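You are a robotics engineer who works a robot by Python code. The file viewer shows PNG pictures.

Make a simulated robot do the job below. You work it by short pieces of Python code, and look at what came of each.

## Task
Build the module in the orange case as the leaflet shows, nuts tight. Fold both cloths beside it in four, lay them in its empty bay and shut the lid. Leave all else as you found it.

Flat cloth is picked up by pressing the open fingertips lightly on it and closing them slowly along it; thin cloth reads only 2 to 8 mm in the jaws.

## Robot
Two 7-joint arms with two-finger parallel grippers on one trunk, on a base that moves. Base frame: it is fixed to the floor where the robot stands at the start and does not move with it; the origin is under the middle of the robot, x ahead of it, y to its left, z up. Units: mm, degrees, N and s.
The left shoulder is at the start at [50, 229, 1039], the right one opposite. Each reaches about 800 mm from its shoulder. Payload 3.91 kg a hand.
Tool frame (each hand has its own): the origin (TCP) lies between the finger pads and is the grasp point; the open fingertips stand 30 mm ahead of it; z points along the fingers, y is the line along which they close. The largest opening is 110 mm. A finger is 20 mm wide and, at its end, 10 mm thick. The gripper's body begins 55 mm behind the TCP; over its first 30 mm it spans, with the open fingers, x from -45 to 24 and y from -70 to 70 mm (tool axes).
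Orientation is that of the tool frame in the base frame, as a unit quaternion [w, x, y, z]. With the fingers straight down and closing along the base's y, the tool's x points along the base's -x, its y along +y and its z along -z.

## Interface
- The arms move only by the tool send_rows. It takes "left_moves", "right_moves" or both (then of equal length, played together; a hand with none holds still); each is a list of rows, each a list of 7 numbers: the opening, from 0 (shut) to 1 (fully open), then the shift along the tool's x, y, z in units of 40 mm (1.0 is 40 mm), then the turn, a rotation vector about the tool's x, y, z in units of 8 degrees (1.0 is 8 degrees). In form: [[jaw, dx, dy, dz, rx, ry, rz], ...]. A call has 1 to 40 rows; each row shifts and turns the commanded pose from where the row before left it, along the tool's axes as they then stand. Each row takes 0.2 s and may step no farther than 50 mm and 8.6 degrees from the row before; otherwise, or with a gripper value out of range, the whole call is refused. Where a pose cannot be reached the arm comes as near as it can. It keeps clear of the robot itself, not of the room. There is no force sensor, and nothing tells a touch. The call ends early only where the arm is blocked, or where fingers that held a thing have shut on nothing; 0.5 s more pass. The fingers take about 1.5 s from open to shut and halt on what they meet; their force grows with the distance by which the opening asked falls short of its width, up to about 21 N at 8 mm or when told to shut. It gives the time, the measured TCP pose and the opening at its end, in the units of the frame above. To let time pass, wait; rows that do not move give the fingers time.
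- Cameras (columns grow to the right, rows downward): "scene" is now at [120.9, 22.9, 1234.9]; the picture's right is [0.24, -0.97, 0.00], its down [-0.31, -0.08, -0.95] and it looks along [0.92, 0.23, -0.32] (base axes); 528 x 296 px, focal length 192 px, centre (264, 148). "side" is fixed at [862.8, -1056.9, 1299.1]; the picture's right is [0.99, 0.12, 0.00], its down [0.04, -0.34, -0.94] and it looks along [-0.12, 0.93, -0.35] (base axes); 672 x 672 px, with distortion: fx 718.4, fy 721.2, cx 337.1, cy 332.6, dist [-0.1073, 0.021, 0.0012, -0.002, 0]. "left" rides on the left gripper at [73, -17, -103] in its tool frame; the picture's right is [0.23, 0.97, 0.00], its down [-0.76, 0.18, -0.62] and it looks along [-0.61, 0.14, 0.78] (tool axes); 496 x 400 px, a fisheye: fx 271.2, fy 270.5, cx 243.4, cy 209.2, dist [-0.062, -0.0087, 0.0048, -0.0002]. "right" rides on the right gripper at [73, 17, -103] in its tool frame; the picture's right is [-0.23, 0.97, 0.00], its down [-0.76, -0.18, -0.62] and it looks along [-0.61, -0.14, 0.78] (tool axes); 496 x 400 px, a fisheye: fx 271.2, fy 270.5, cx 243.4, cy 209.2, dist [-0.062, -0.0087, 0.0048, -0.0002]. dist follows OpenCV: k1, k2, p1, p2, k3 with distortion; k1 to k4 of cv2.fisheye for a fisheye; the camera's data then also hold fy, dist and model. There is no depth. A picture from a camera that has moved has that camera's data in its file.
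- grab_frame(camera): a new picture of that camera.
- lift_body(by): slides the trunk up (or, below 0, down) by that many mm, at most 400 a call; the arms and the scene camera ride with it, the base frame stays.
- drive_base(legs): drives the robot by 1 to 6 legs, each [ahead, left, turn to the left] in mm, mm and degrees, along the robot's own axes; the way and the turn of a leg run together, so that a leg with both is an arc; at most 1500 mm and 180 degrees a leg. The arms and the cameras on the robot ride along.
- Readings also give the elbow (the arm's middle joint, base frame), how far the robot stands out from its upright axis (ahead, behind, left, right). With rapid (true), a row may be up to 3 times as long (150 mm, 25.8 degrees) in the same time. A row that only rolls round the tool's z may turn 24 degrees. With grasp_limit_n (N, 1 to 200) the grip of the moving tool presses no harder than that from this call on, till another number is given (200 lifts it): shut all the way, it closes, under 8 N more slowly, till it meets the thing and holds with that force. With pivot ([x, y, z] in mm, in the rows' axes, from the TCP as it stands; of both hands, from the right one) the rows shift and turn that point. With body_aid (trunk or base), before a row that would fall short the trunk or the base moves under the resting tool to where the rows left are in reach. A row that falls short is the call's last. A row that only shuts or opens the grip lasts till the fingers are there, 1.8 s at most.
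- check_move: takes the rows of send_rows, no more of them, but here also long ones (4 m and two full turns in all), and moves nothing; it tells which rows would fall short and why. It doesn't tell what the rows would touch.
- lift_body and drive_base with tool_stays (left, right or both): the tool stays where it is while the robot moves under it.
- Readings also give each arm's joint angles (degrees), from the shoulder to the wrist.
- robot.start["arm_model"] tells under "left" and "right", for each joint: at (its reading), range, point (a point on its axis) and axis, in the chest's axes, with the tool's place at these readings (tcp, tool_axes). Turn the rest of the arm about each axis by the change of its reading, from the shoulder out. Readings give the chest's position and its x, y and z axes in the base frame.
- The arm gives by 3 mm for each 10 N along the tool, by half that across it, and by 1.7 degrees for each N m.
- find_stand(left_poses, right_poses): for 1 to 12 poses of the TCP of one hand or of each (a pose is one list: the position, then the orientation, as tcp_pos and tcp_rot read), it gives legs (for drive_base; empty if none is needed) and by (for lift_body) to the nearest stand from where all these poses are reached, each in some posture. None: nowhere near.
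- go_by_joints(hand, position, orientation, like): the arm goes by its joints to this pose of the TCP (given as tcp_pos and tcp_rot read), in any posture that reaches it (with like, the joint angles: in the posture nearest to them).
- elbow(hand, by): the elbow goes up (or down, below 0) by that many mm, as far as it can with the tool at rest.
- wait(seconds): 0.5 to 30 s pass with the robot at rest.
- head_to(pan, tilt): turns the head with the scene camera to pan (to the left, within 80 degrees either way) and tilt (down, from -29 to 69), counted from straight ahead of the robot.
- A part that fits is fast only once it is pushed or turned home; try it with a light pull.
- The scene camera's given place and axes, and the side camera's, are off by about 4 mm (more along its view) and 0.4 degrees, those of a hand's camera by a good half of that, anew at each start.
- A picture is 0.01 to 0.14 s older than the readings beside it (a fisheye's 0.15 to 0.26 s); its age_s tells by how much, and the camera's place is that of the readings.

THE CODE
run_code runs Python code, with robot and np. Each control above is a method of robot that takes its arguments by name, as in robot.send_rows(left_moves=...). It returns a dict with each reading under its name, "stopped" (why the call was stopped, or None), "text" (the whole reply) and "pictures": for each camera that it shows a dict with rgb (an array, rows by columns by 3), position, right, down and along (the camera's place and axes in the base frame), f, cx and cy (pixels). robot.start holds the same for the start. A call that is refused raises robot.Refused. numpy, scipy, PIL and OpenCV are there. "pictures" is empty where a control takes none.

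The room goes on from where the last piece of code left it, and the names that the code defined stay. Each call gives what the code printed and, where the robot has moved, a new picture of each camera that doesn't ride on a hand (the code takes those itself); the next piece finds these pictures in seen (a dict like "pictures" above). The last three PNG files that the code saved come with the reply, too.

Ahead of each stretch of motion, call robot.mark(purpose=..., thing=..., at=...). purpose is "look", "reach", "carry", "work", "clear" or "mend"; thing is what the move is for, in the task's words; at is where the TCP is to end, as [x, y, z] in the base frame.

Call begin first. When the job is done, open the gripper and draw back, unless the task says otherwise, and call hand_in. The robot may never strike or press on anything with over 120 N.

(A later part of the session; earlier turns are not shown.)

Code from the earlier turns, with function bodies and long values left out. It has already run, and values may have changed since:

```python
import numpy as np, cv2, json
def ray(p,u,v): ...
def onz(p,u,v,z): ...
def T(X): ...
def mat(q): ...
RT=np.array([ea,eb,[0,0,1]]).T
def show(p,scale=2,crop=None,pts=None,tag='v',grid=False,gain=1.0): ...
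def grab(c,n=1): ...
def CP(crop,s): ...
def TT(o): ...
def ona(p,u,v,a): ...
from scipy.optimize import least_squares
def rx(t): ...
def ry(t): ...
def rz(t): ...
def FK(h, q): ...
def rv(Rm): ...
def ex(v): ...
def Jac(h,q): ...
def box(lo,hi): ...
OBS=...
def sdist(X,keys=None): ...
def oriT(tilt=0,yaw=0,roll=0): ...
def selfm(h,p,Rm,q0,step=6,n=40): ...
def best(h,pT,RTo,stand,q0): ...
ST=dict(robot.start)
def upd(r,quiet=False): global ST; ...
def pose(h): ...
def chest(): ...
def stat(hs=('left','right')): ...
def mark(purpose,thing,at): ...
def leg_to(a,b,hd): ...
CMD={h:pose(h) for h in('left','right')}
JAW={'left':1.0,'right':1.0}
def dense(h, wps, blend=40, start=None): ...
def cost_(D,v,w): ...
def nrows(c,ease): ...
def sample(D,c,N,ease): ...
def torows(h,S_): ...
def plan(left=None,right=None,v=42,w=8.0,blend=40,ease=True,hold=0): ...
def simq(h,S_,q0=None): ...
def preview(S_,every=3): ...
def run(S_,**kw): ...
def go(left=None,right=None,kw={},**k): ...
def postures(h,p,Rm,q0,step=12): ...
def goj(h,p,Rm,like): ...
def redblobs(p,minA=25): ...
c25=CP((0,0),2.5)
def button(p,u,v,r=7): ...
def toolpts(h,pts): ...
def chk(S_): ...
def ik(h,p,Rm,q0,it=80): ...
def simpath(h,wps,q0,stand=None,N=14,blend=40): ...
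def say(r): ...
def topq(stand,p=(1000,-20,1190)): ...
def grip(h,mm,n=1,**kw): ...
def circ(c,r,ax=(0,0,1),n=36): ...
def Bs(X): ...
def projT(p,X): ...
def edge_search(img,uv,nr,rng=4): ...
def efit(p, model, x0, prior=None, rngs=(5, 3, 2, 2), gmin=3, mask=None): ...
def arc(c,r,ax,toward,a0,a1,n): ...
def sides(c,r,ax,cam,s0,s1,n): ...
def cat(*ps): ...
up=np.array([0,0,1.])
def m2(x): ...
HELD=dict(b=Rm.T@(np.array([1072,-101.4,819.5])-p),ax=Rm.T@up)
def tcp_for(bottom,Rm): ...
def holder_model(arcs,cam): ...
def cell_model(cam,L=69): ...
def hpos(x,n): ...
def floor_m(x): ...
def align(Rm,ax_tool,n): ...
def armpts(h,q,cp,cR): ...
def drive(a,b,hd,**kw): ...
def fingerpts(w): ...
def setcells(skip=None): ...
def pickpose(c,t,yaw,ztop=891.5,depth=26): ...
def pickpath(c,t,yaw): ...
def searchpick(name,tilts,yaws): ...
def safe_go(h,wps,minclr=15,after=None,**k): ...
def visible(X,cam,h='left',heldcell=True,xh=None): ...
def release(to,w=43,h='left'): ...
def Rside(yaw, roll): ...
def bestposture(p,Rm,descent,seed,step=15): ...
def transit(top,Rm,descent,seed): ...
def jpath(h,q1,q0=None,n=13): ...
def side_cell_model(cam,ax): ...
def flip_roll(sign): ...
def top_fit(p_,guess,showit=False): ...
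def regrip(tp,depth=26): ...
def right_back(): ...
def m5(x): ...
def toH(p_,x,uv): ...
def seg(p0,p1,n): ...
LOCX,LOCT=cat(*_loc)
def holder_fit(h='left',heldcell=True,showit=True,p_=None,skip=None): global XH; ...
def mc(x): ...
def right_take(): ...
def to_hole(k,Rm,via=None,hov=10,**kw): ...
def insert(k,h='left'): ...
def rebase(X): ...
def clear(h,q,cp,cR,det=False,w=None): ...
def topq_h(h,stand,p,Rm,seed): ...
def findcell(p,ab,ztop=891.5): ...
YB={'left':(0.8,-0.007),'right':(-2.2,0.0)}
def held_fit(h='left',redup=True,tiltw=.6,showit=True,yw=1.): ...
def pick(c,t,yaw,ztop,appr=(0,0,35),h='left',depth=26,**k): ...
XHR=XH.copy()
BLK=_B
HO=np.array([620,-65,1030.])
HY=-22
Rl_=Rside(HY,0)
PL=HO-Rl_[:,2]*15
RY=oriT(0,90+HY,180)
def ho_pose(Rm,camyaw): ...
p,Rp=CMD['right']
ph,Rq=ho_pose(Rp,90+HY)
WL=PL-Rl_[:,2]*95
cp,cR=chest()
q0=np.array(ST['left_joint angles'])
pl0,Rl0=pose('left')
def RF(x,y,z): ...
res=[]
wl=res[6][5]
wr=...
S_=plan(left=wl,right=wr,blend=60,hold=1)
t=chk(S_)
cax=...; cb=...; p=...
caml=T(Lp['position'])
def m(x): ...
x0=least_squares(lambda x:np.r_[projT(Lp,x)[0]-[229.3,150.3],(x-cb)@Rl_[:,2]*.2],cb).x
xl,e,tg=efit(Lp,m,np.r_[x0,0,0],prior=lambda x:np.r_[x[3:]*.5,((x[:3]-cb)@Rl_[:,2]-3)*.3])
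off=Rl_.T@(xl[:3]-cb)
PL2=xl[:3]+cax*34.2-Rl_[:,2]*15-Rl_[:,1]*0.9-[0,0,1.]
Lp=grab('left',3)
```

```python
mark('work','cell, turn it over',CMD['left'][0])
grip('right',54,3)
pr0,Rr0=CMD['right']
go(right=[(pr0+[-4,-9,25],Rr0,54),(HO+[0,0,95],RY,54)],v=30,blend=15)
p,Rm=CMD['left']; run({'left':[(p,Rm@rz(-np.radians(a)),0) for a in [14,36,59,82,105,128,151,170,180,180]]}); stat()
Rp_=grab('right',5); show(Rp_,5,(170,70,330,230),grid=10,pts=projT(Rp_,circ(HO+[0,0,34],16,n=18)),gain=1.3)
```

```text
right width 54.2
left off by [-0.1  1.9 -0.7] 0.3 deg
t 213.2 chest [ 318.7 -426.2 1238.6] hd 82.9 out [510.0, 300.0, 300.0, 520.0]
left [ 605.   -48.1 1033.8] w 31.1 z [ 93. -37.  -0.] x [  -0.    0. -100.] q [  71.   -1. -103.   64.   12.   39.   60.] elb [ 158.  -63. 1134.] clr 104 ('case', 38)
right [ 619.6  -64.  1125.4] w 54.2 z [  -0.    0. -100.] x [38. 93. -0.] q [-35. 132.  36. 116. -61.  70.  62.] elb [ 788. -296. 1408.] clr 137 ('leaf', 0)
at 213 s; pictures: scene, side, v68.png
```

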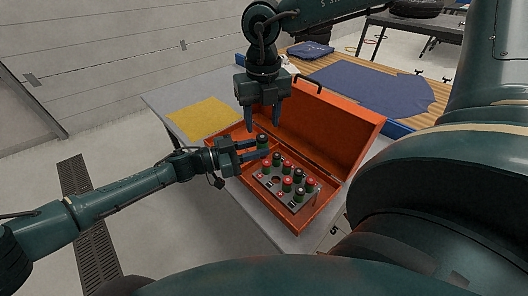

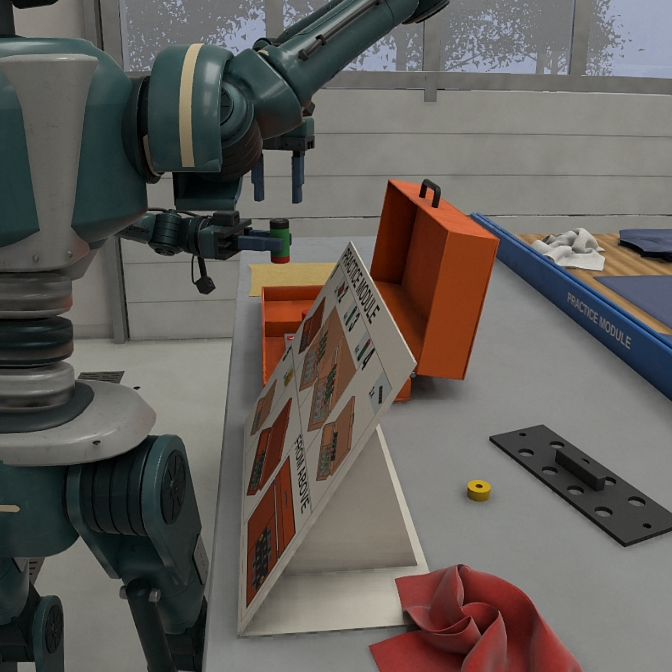

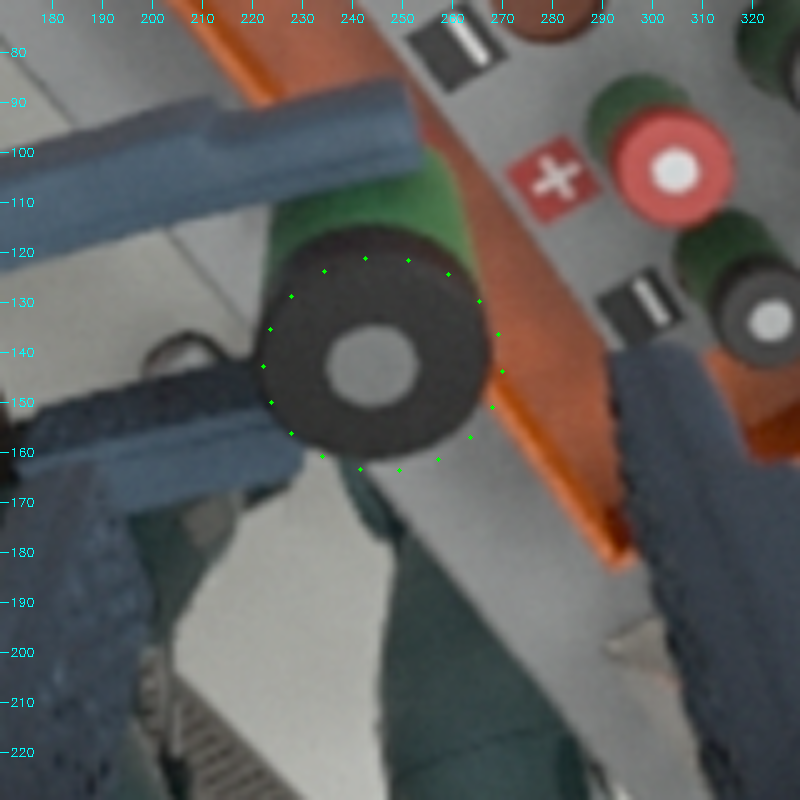

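```python
tp=top_fit(Rp_,HO+[0,0,34])
p=tp+[0,0,7]-RY[:,1]*YB['right'][0]; mark('reach','cell',p)
go(right=[(p+[0,0,28],RY,52),(p,RY,52)],v=24,blend=10); grip('right',0,2)
HELD['b']=RY.T@(tp-[0,0,68.3]-p); HELD['ax']=RY.T@up
if 29.5<ST['right_width']<33:
    Rm=CMD['left'][1]; w=PL2-Rl_[:,2]*130; mark('clear','cell',w); grip('left',56,3); go(left=[(w,Rm,56)],v=45)
    held_fit('right',redup=False,tiltw=.3); XH=XHR.copy()
    H=hpos(XH,'F2')[0]; Ri=align(oriT(0,48,180),HELD['ax'],np.array([-.003,.003,1])); hv=tcp_for(H+[0,0,11],Ri)
    mark('carry','cell into its socket',hv-[0,0,32])
    OBS_b={k:OBS.pop(k) for k in ['front4','front1','back']}
    ok=safe_go('right',[(hv+[0,0,75],Ri),(hv,Ri)],after=[(hv-[0,0,33],Ri)],blend=25,hold=2); OBS.update(OBS_b)
    if ok: holder_fit('right',skip='F2'); p,Rm=pose('right'); print(p+Rm@HELD['b'],hpos(XH,'F2')[0])
```

```text
top [ 620.1  -61.7 1066.5    9. ] 0.12
right width 31.1
left width 56.2
held [-0.5  8.2  1.5 -1.2  0.2] 0.08 tool [-1.5 -1.4 76.5] [   1.5    0.2 -100. ]
sim [-57. 133.  22. 114. -84.  44.  85.] e0.0 (83, 'studL', 'finger')
after [-63. 135.  22. 111. -87.  40.  88.] e0.0 (73, 'studL', 26)
t 220.2 chest [ 318.5 -426.4 1239.5] hd 82.9 out [540.0, 300.0, 370.0, 530.0]
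right [673.4 -73.8 936.3] w 31.1 z [   1.    1. -100.] x [67. 74.  1.] q [-57. 132.  22. 114. -84.  44.  85.] elb [ 798. -245. 1340.] clr 83 ('studL', 'finger')
holder [697.55, -99.24, 848.11, -0.32, -0.58, 0.38, 16.73] 0.15 51
[672.1 -73.5 859.8] [671.4 -74.4 847.7]
at 220 s; pictures: scene, side, v69.png, v70.png
```

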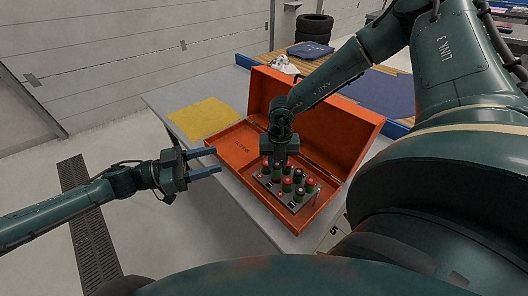

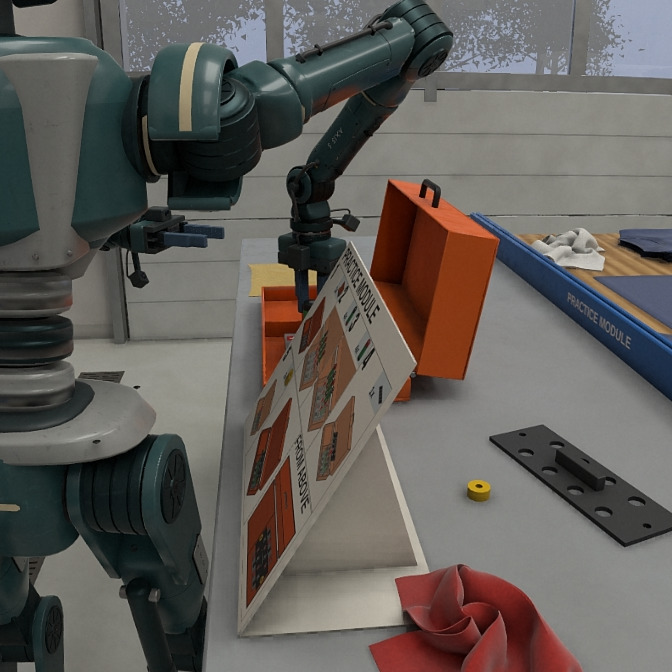

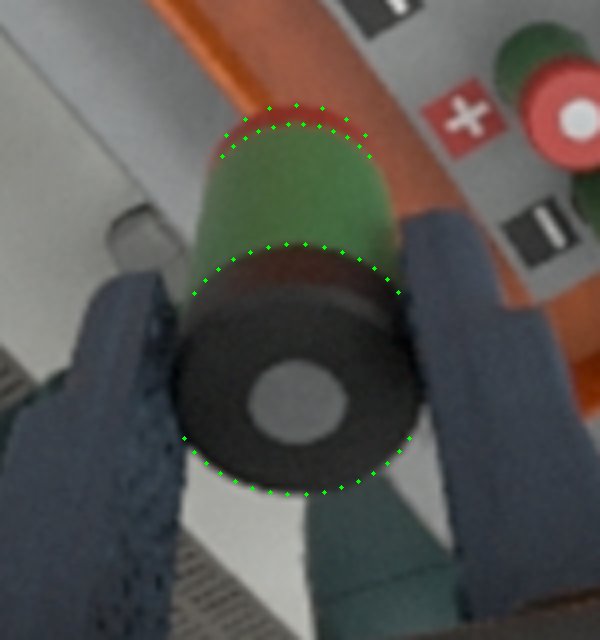

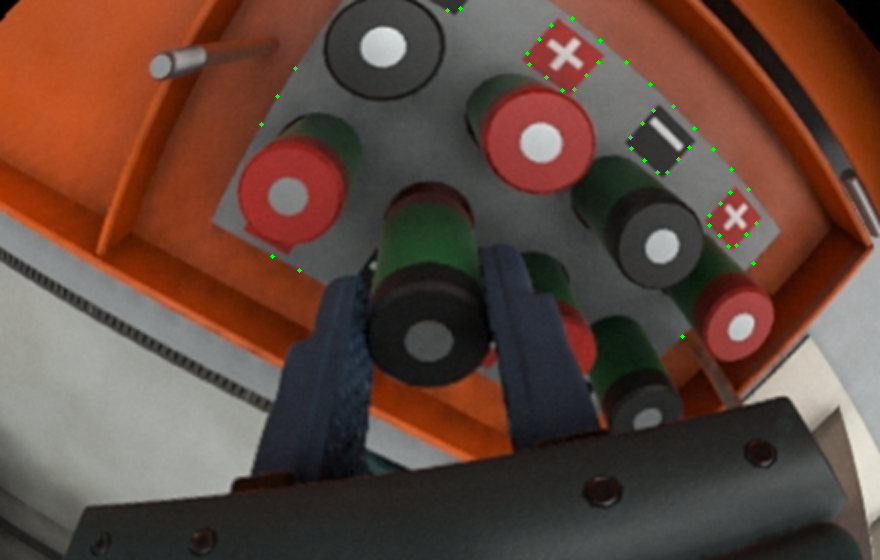

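```python
ok=insert('F2','right')
if ok:
    release([700,-100,1020],w=42,h='right'); p0,R0_=CMD['right']
    go(right=[(p0+[0,0,50],R0_),([705,-110,1020],oriT(0,15,180),100)],blend=20,hold=1); stat(['right'])
    Rall=grab('right',5); show(Rall,3,(40,0,460,260),grid=20)
```

```text
bottom now [672.1 -73.5 859.8] hole [671.4 -74.4 847.7] err [-0.1  0.7  0. ]
entry lag [-0.1  0.8  0.6]
right off by [-0.2  0.8  2.5] 0.4 deg
seat lag [-0.2  0.8  2.5] depth 21.013624000382265
right off by [-0.4  0.5  1.7] 0.3 deg
width 42.1
t 225.5 chest [ 318.4 -426.5 1240. ] hd 82.9 out [540.0, 300.0, 370.0, 570.0]
right [ 704.8 -109.6 1021.1] w 99.9 z [   0.    0. -100.] x [97. 26.  0.] q [-32. 121.  12. 121. -78.  58. 108.] elb [ 827. -336. 1367.] clr 62 ('lid', 36)
at 226 s; pictures: scene, side, v71.png
```

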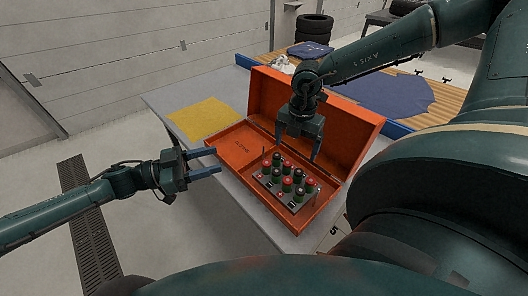

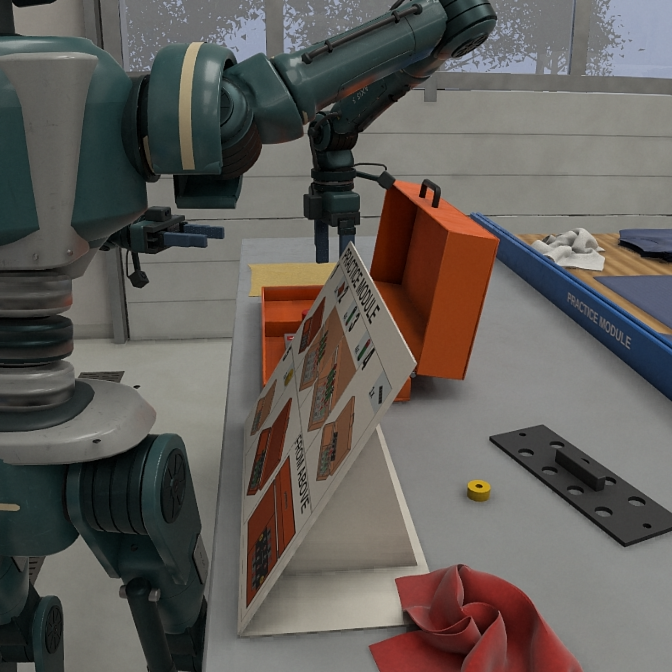

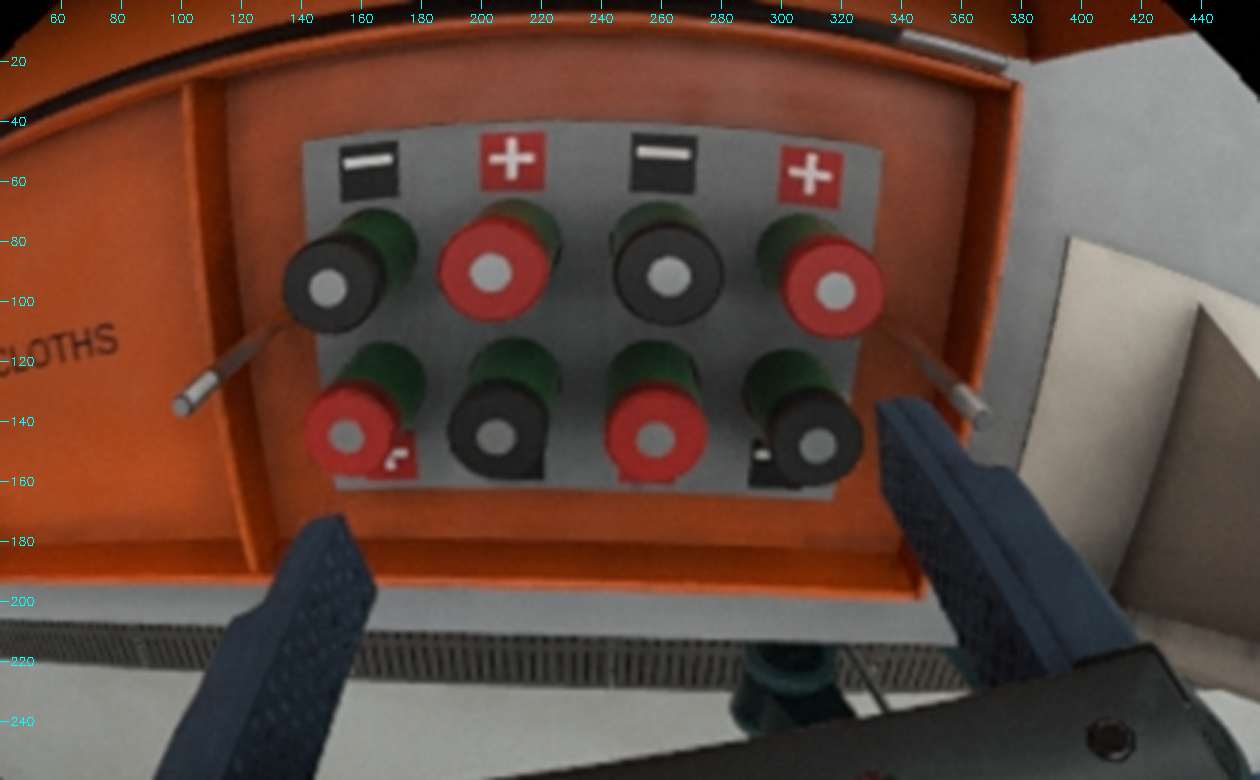

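```python
holder_fit('right',heldcell=False,p_=Rall,showit=False); XHR=XH.copy()
c3_=CP((40,0),3); RH=ex(np.radians(XH[3:6]))
def stud_from(p_,uv,x):
    o,d=ray(p_,*uv); o=T(o); d=RT.T@d; Rm=ex(np.radians(x[3:6])); t=((x[:3]-o)@Rm[:,0])/(d@Rm[:,0]); return Rm.T@(o+d*t-x[:3])
print(stud_from(Rall,c3_(181,407),XH),stud_from(Rall,c3_(982,420),XH))
OBS['front1']=box([655,-192,849],[694,-9,899]); OBS.pop('front4')
Rpl=oriT(0,17,180); mark('reach','plate',[984,-492,852])
wp=[([735,-170,1190],oriT(0,15,180)),([950,-420,1190],Rpl),([984,-492,1090],Rpl),([984,-492,980],Rpl)]
ok=safe_go('right',wp,after=[([984,-492,852],Rpl)],blend=60,hold=1)
Rq_=grab('right',5); show(Rq_,2.5,grid=20)
```

```text
holder [698.9, -99.57, 847.67, -0.42, -0.71, 0.37, 16.73] 0.13 74
[ -0.  119.1  73.7] [   0.  -119.6   71.3]
sim [  80.  138. -103.   94.  -84.   69.   20.] e0.0 (70, 'lid', 36)
after [  93.  130. -128.   83.  -88.   54.   19.] e0.0 (84, 'leaf', 4)
t 229.7 chest [ 318.4 -426.5 1239.8] hd 82.9 out [540.0, 300.0, 370.0, 770.0]
right [ 983.6 -492.1  979.5] w 99.9 z [   0.    0. -100.] x [96. 29.  0.] q [  80.  138. -104.   94.  -84.   69.   20.] elb [ 746. -645. 1273.] clr 128 ('leaf', 4)
at 230 s; pictures: scene, side, v72.png
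```

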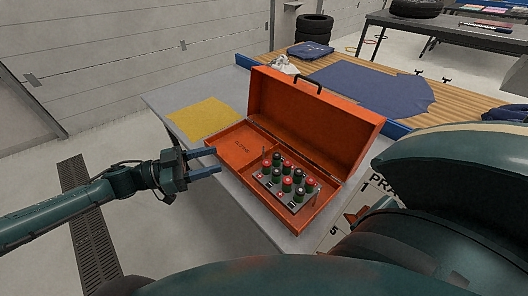

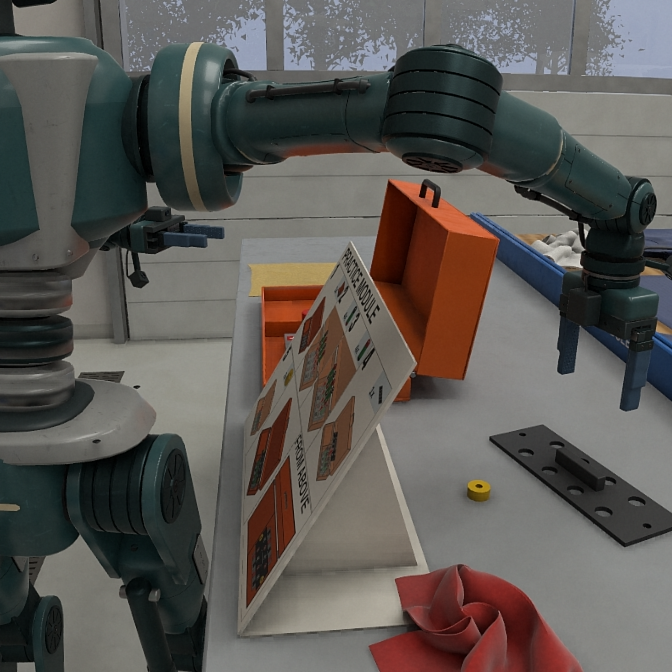

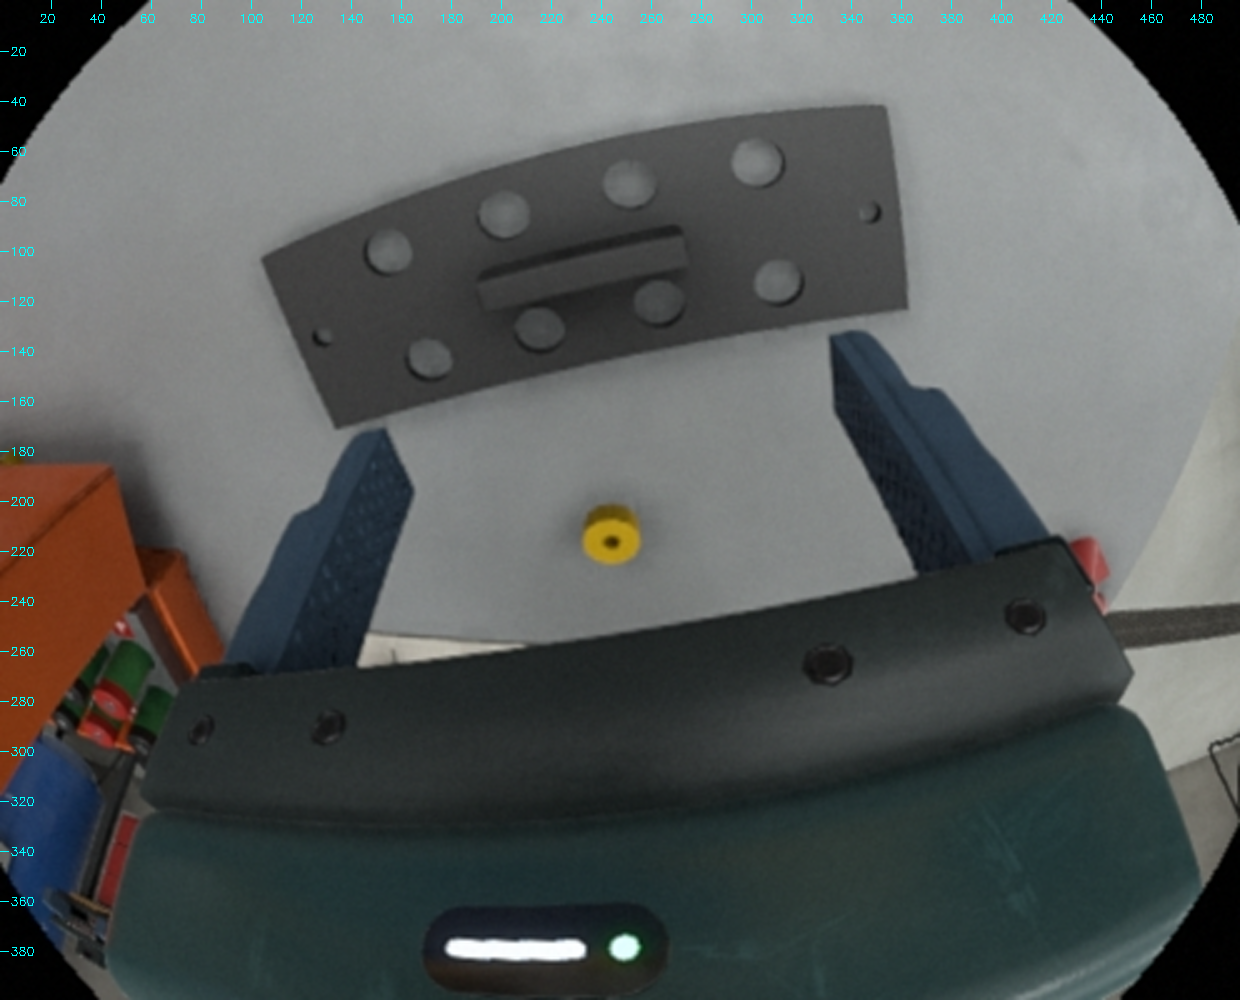

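```python
wins={'B1':(389,251),'B2':(504,215),'B3':(629,183),'B4':(757,162),'F1':(429,359),'F2':(539,329),'F3':(659,302),'F4':(778,281)}
x0=least_squares(lambda x:np.concatenate([projT(Rq_,hpos(np.r_[x[:3],0,0,x[3]],n)[0])[0]-c25(*uv) for n,uv in wins.items()]),[984,-492,825,17]).x; print(x0)
cam=T(Rq_['position']); m=holder_model({n:(-70,70) for n in wins},cam); m2=holder_model({n:(0,345) for n in wins},cam)
XP,e,tg=efit(Rq_,m2,np.r_[x0[:3],0,0,x0[3],10.5],prior=lambda x:x[3:5]*.5,rngs=(2,1.5,1.5),gmin=1.5); print(np.round(XP,2).tolist(),e)
for n,uv in dict(c1=(261,258),c2=(886,105),c3=(909,308),c4=(335,429),h1=(322,336),h2=(869,212),base1=(481,272),base2=(679,225)).items(): print(n,toH(Rq_,XP,c25(*uv)))
for hh in [16,20,24]:
    Xh=XP.copy(); Xh[2]+=hh; print(hh,[toH(Rq_,Xh,c25(*uv)) for uv in [(478,283),(684,235),(690,266),(486,310)]])
print('nut',T(onz(Rq_,*c25(611,541),XP[2]-4+16)))
show(Rq_,6,(170,60,310,150),gain=1.5,grid=10); show(grab('side',2),8,(540,430,620,500),gain=1.6,grid=10)
```

```text
[ 984.  -480.9  822.8   17.4]
[983.83, -480.8, 821.41, -0.06, -0.53, 17.37, 9.54] 0.22
c1 [ 45.7 133.5  -0. ]
c2 [  46.  -133.8    0. ]
c3 [ -47.1 -134.2   -0. ]
c4 [-47.  134.8   0. ]
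h1 [ -0.4 119.9   0. ]
h2 [  -0.8 -119.1    0. ]
base1 [ 4.8 41.  -0. ]
base2 [  4.9 -40.    0. ]
16 [array([ 4.6, 39.4,  0. ]), array([  4.5, -40.2,   0. ]), array([ -8.3, -40. ,   0. ]), array([-7.2, 39.9,  0. ])]
20 [array([ 5.7, 38.3,  0. ]), array([  5.5, -40. ,   0. ]), array([ -7. , -39.8,   0. ]), array([-5.9, 38.8,  0. ])]
24 [array([ 6.7, 37.2,  0. ]), array([  6.6, -39.8,  -0. ]), array([ -5.8, -39.6,   0. ]), array([-4.7, 37.7,  0. ])]
nut [ 849.2 -501.2  833.4]
at 230 s; pictures: v73.png, v74.png
```

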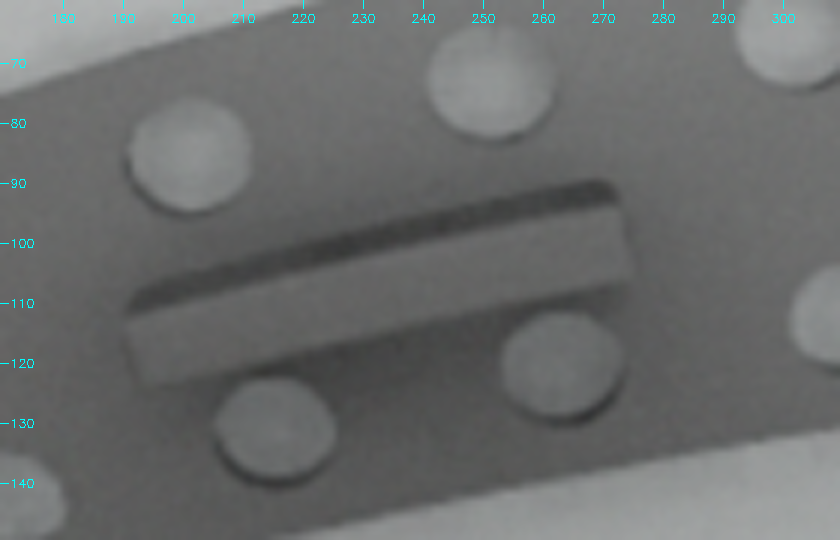

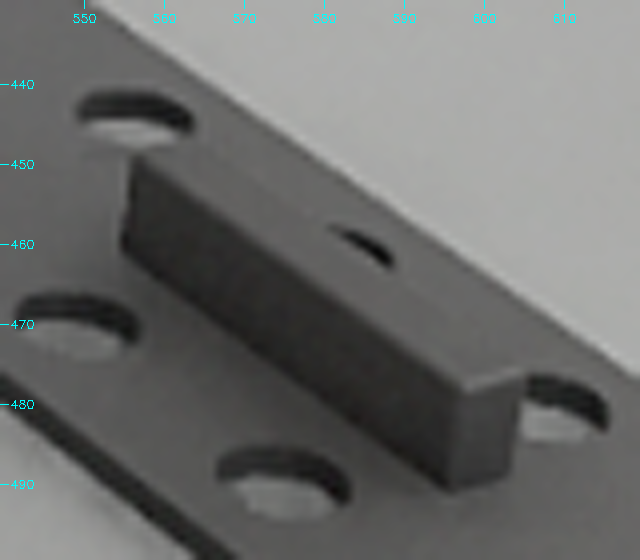

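```python
Rpl=oriT(0,17.4,180); pg=np.array([983.6,-480.8,856.5])-Rpl[:,1]*YB['right'][0]
go(right=[(pg+[0,0,45],Rpl,98),(pg,Rpl,98)],v=32,blend=15); print(pose('right')[0]-pg)
grip('right',0,2); stat(['right'])
Rq2=grab('right',6); show(Rq2,2.5,grid=20,gain=1.3)
```

```text
[-0.6  0.1  0. ]
right width 79.6
t 232.4 chest [ 318.4 -426.3 1238.8] hd 82.9 out [540.0, 300.0, 370.0, 770.0]
right [ 983.2 -481.4  856.6] w 79.6 z [   0.    0. -100.] x [95. 30.  0.] q [  92.  129. -127.   85.  -88.   54.   21.] elb [ 778. -617. 1221.] clr 87 ('leaf', 4)
at 232 s; pictures: scene, side, v75.png
```

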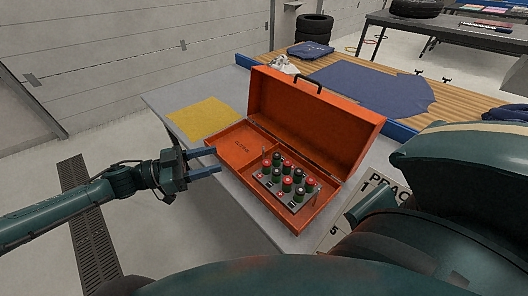

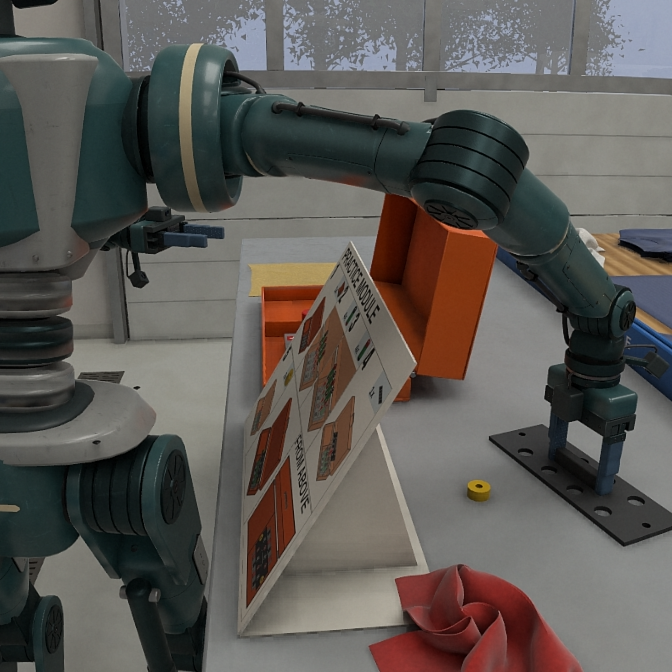

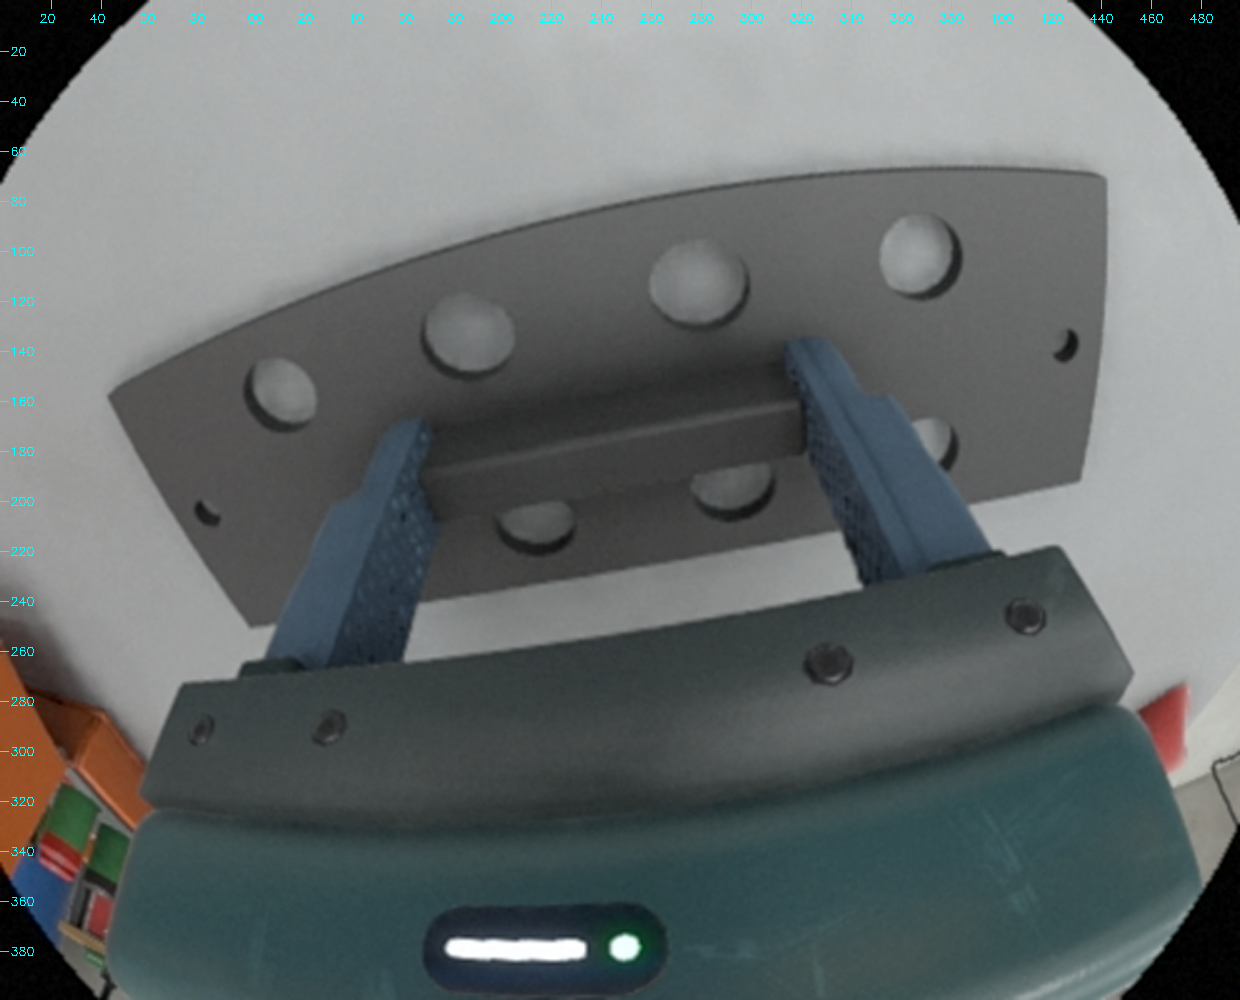

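```python
def ppos(x,l): return x[:3]+np.array(l,float)@ex(np.radians(x[3:6])).T
def plate_model(cam,stud_r=None):
    def m(x):
        Rm=ex(np.radians(x[3:6])); n=Rm[:,2]; ps=[]
        for k in ['B1','B2','B3','B4']: ps.append(arc(hpos(x,k)[0],x[6],n,cam,-75,75,9))
        for s in (1,-1):
            X,Tn=seg([40,s*x[8],0],[-40,s*x[8],0],8); ps.append((ppos(x,X),Tn@Rm.T))
            X,Tn=seg([-x[7],s*130,0],[-x[7],s*105,0],3); ps.append((ppos(x,X),Tn@Rm.T))
        X,Tn=seg([-x[7],38,0],[-x[7],-45,0],8); ps.append((ppos(x,X),Tn@Rm.T))
        return cat(*ps)
    return m
cam=T(Rq2['position']); m=plate_model(cam)
XP2,e,tg=efit(Rq2,m,np.r_[XP[:2],822.5,0,0,17.4,10,47,134.3],prior=lambda x:np.r_[x[3:5]*.5,(x[7]-47)*1],rngs=(4,3,2,1.5),gmin=1.5); print(np.round(XP2,2).tolist(),e)
hm=lambda x:cat(*[arc(ppos(XP2,[x[0],x[1],0]),x[2],up,cam,a0,a1,8) for a0,a1 in[(-70,70),(110,250)]])
HS=[]
for s in (1,-1):
    xh,e,_=efit(Rq2,hm,[0,s*119.5,4.6],rngs=(2,1.5,1.5),gmin=1); print(xh,e); HS.append(xh)
show(Rq2,3,(30,50,460,260),gain=1.4,pts=projT(Rq2,np.vstack([m(XP2)[0],hm(HS[0])[0],hm(HS[1])[0]])))
show(Rall,12,(85,115,125,150),gain=1.4,pts=projT(Rall,circ(ppos(XHR,[0,119.3,73.5]),4,n=12)))
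p,Rm=pose('right'); PLT=(Rm.T@(XP2[:3]-p),Rm.T@ex(np.radians(XP2[3:6]))); print(PLT)
```

```text
[982.78, -480.33, 827.77, 0.1, -0.2, 17.2, 9.99, 46.75, 133.21] 0.13
[ -0.8 119.9   4.1] 0.42
[  -0.3 -119.5    4.6] 0.17
(array([-0.2, -1.2, 28.8]), array([[ 1.,  0., -0.],
       [ 0., -1.,  0.],
       [-0., -0., -1.]]))
at 232 s; pictures: v76.png, v77.png
```

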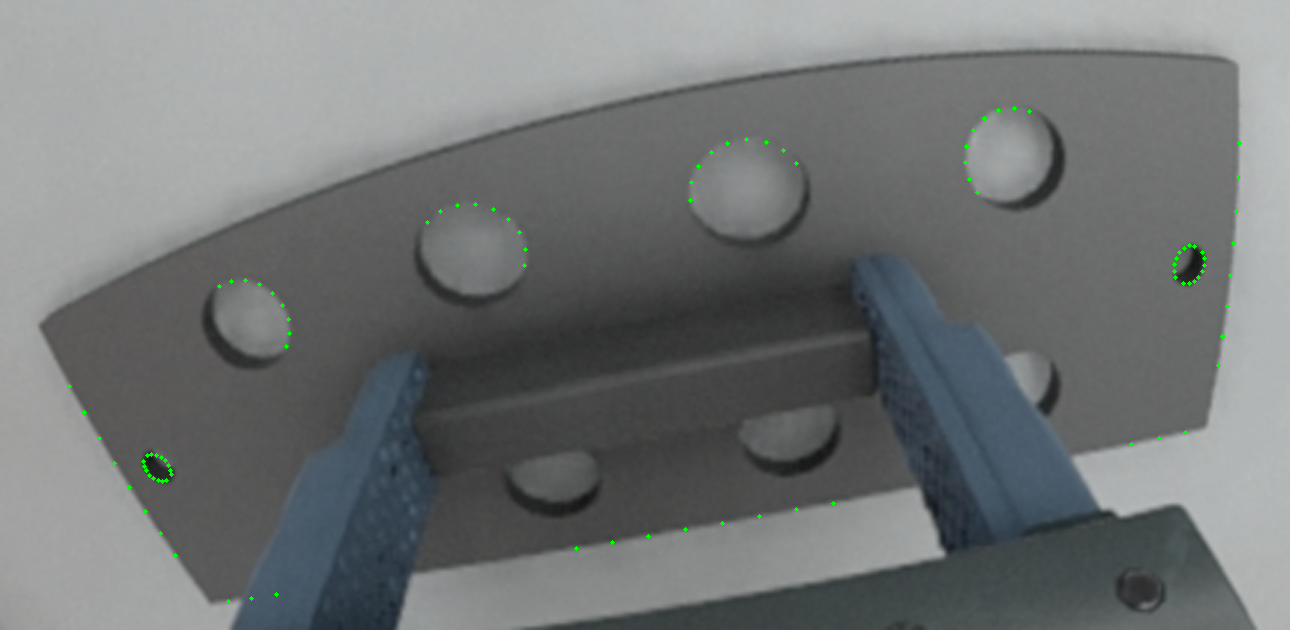

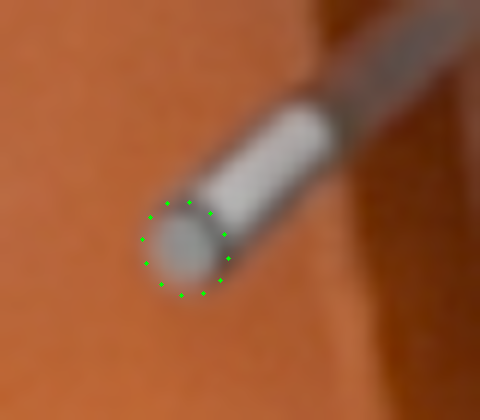

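```python
def plate_tcp(c,Rp_w):
    Rm=Rp_w@PLT[1].T; return np.array(c,float)-Rm@PLT[0],Rm
XH=XHR.copy(); RH=ex(np.radians([-.2,-.4,XH[5]]))
hv,Ri=plate_tcp(ppos(XH,[0,0,73+10+4.5]),RH); print(hv)
p,Rm=CMD['right']; mark('carry','plate onto the studs',hv-[0,0,34])
wp=[(p+[0,0,60],Rm),([975,-450,1200],Rm),([730,-190,1200],Ri),(hv+[0,0,110],Ri),(hv,Ri)]
ok=safe_go('right',wp,after=[(hv-[0,0,35],Ri)],blend=[20,70,60,40,0],v=36,hold=3)
Rq3=grab('right',6); show(Rq3,2.5,(0,0,496,290),grid=20,gain=1.3,pts=projT(Rq3,ppos(XH,LOCX)))
```

```text
[697.8 -99.9 964. ]
sim [-45. 129.  13. 118. -80.  45. 126.] e0.0 (45, 'front1', 'finger')
after [-52. 130.  14. 116. -84.  40. 129.] e0.0 (10, 'front1', 'finger')
NOT MOVED
at 232 s; pictures: v78.png
```

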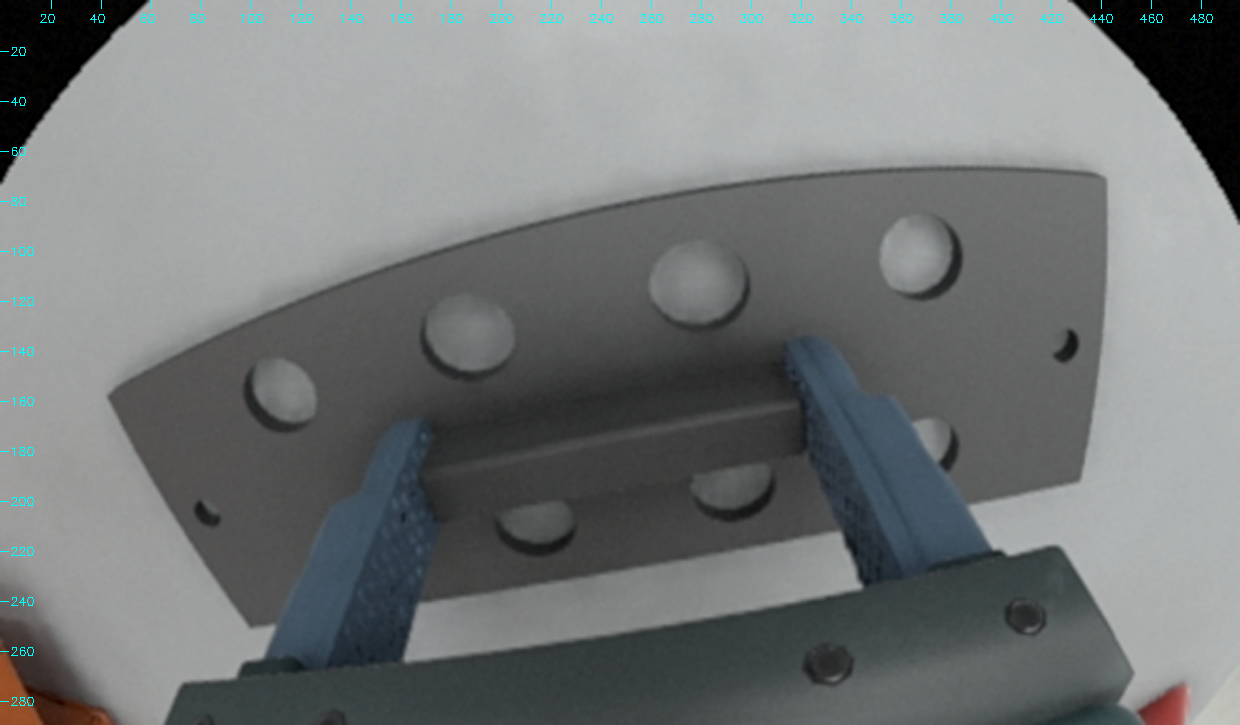

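```python
wp=[(p+[0,0,60],Rm),([975,-450,1200],Rm),([712,-120,1200],Ri),(hv+[0,0,90],Ri),(hv,Ri)]
ok=safe_go('right',wp,after=[(hv-[0,0,35],Ri)],minclr=5,blend=[20,70,50,40,0],v=36,hold=3)
Rq3=grab('right',6); show(Rq3,2.5,(0,0,496,290),grid=20,gain=1.3,pts=projT(Rq3,ppos(XH,LOCX)))
```

```text
sim [-45. 129.  12. 118. -80.  45. 126.] e0.0 (45, 'front1', 'finger')
after [-52. 131.  13. 116. -83.  40. 129.] e0.0 (10, 'front1', 'finger')
t 238.9 chest [ 318.7 -426.3 1240.1] hd 82.9 out [540.0, 300.0, 370.0, 540.0]
right [697.4 -99.4 964.4] w 79.6 z [   1.   -0. -100.] x [100.   1.   1.] q [-45. 129.  13. 118. -80.  45. 126.] elb [ 808. -282. 1365.] clr 45 ('front1', 'finger')
at 239 s; pictures: scene, side, v79.png
```

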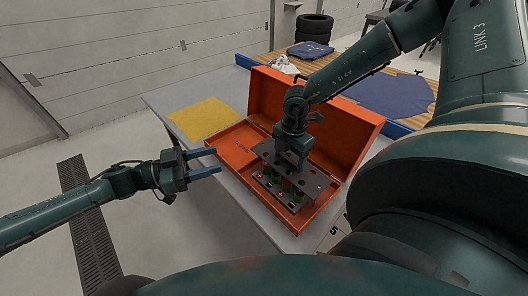

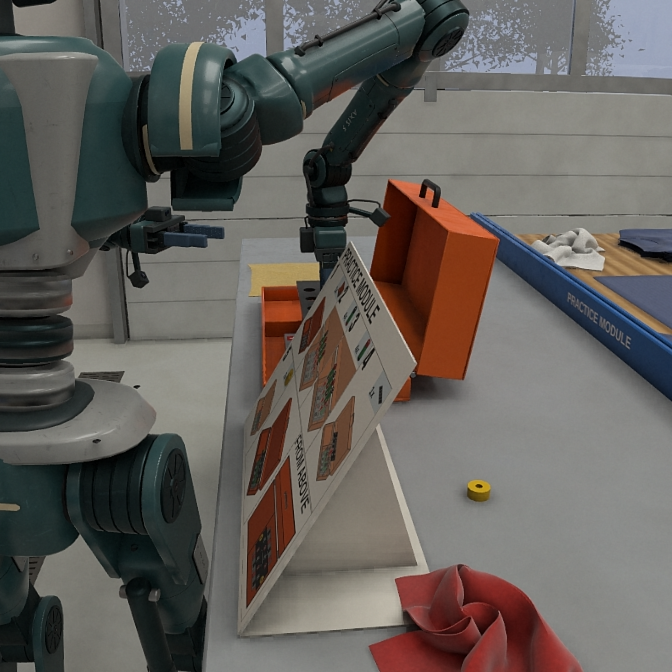

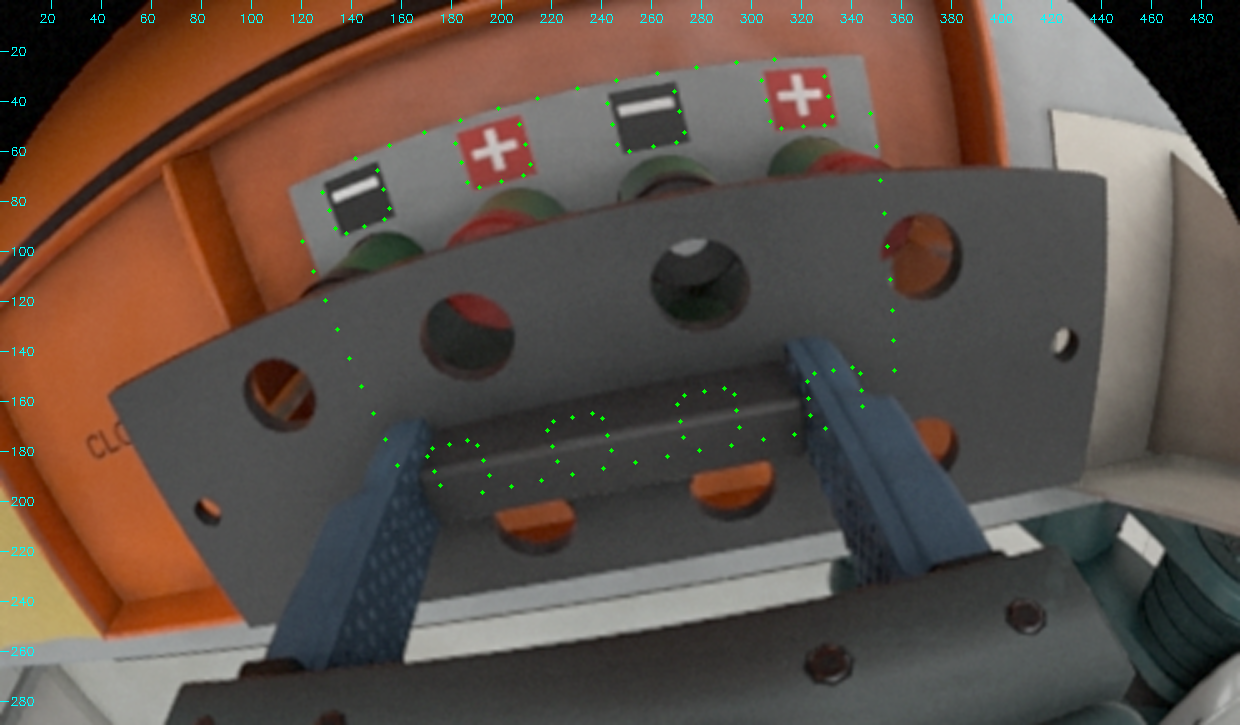

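```python
import inspect, time
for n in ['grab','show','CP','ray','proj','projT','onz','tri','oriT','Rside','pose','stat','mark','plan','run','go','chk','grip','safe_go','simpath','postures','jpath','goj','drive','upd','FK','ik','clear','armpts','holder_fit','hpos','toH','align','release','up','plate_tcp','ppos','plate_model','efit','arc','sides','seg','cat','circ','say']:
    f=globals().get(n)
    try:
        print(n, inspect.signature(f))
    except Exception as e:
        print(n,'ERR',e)
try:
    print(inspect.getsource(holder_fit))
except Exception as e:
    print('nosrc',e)
print(XH, XHR, PLT)
print(CMD, JAW)
stat()
```

```text
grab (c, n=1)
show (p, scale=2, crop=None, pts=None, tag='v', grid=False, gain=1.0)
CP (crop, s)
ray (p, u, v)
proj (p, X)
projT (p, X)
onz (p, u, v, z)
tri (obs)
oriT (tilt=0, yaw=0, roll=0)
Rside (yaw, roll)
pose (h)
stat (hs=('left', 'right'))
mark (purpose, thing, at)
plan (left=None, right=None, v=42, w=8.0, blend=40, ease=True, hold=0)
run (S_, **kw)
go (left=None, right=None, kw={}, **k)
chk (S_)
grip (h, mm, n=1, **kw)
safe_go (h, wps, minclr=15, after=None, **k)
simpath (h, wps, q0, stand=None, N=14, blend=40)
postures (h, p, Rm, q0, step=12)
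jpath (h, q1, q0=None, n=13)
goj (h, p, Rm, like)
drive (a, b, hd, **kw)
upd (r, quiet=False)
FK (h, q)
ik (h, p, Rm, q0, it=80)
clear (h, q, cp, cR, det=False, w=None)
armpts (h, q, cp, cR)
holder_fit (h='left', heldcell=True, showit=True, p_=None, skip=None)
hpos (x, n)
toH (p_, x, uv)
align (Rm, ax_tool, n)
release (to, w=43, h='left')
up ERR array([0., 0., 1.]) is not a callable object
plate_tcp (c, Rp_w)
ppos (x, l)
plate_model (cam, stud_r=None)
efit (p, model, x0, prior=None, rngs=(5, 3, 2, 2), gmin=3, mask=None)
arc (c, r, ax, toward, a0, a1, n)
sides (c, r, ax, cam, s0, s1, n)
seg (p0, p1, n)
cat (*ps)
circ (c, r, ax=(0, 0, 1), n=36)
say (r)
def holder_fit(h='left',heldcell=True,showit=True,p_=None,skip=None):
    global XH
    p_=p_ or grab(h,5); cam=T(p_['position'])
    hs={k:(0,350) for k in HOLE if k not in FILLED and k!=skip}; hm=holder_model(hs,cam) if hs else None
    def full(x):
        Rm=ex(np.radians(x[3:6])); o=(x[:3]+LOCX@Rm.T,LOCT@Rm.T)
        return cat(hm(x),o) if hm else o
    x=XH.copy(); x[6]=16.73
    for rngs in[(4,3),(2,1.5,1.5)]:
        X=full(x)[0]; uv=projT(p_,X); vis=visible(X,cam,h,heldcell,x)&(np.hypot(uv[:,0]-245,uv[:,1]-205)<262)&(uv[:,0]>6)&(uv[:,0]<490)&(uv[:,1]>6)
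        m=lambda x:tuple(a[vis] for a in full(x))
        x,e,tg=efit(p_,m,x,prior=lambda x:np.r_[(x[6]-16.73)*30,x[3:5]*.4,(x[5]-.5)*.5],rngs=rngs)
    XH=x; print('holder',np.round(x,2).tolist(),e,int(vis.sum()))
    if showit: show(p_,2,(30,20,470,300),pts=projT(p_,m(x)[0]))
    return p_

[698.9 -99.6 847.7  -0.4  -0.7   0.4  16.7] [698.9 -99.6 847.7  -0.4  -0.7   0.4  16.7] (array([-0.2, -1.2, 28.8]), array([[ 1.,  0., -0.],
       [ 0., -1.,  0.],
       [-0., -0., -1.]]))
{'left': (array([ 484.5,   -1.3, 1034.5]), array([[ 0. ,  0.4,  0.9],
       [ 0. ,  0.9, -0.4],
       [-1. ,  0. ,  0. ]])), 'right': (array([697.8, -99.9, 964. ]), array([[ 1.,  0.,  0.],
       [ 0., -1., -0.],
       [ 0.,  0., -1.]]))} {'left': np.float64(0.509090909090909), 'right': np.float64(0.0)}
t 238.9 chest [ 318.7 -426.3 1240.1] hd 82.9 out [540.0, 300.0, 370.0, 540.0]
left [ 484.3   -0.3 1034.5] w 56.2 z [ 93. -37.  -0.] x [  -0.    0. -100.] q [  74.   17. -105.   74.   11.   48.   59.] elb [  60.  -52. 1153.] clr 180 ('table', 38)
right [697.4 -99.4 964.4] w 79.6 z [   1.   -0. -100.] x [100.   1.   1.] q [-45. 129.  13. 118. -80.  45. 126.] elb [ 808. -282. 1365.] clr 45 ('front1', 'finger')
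at 239 s; pictures: none, as the robot has not moved
```

```python
print(OBS)
show(Rq3,2)
```

```text
{'table': (array([881.5,  16. , 806. ]), array([[1., 0., 0.],
       [0., 1., 0.],
       [0., 0., 1.]]), array([348.5, 896. ,  16. ])), 'board': (array([1239.,  -19.,  863.]), array([[1., 0., 0.],
       [0., 1., 0.],
       [0., 0., 1.]]), array([ 11., 931.,  47.])), 'case': (array([707. ,  10.5, 839. ]), array([[1., 0., 0.],
       [0., 1., 0.],
       [0., 0., 1.]]), array([119. , 257.5,  23. ])), 'lid': (array([881.,  10., 971.]), array([[ 1. ,  0. ,  0.2],
       [ 0. ,  1. ,  0. ],
       [-0.2,  0. ,  1. ]]), array([ 39., 257., 113.])), 'handle': (array([ 893.,   10., 1101.]), array([[ 1. ,  0. ,  0.2],
       [ 0. ,  1. ,  0. ],
       [-0.2,  0. ,  1. ]]), array([ 8., 58., 20.])), 'leaf': (array([ 643., -505.,  953.]), array([[ 0.9,  0. ,  0.5],
       [ 0. ,  1. ,  0. ],
       [-0.5,  0. ,  0.9]]), array([  4., 218., 154.])), 'studL': (array([700.5,  19.5, 874.5]), array([[1., 0., 0.],
       [0., 1., 0.],
       [0., 0., 1.]]), array([ 4.5,  4.5, 49.5])), 'studR': (array([ 702.5, -218.5,  874.5]), array([[1., 0., 0.],
       [0., 1., 0.],
       [0., 0., 1.]]), array([ 4.5,  4.5, 49.5])), 'front1': (array([ 674.5, -100.5,  874. ]), array([[1., 0., 0.],
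       [0., 1., 0.],
       [0., 0., 1.]]), array([19.5, 91.5, 25. ])), 'back': (array([ 728. , -100.5,  874. ]), array([[1., 0., 0.],
       [0., 1., 0.],
       [0., 0., 1.]]), array([17. , 91.5, 25. ]))}
at 239 s; pictures: v80.png
```

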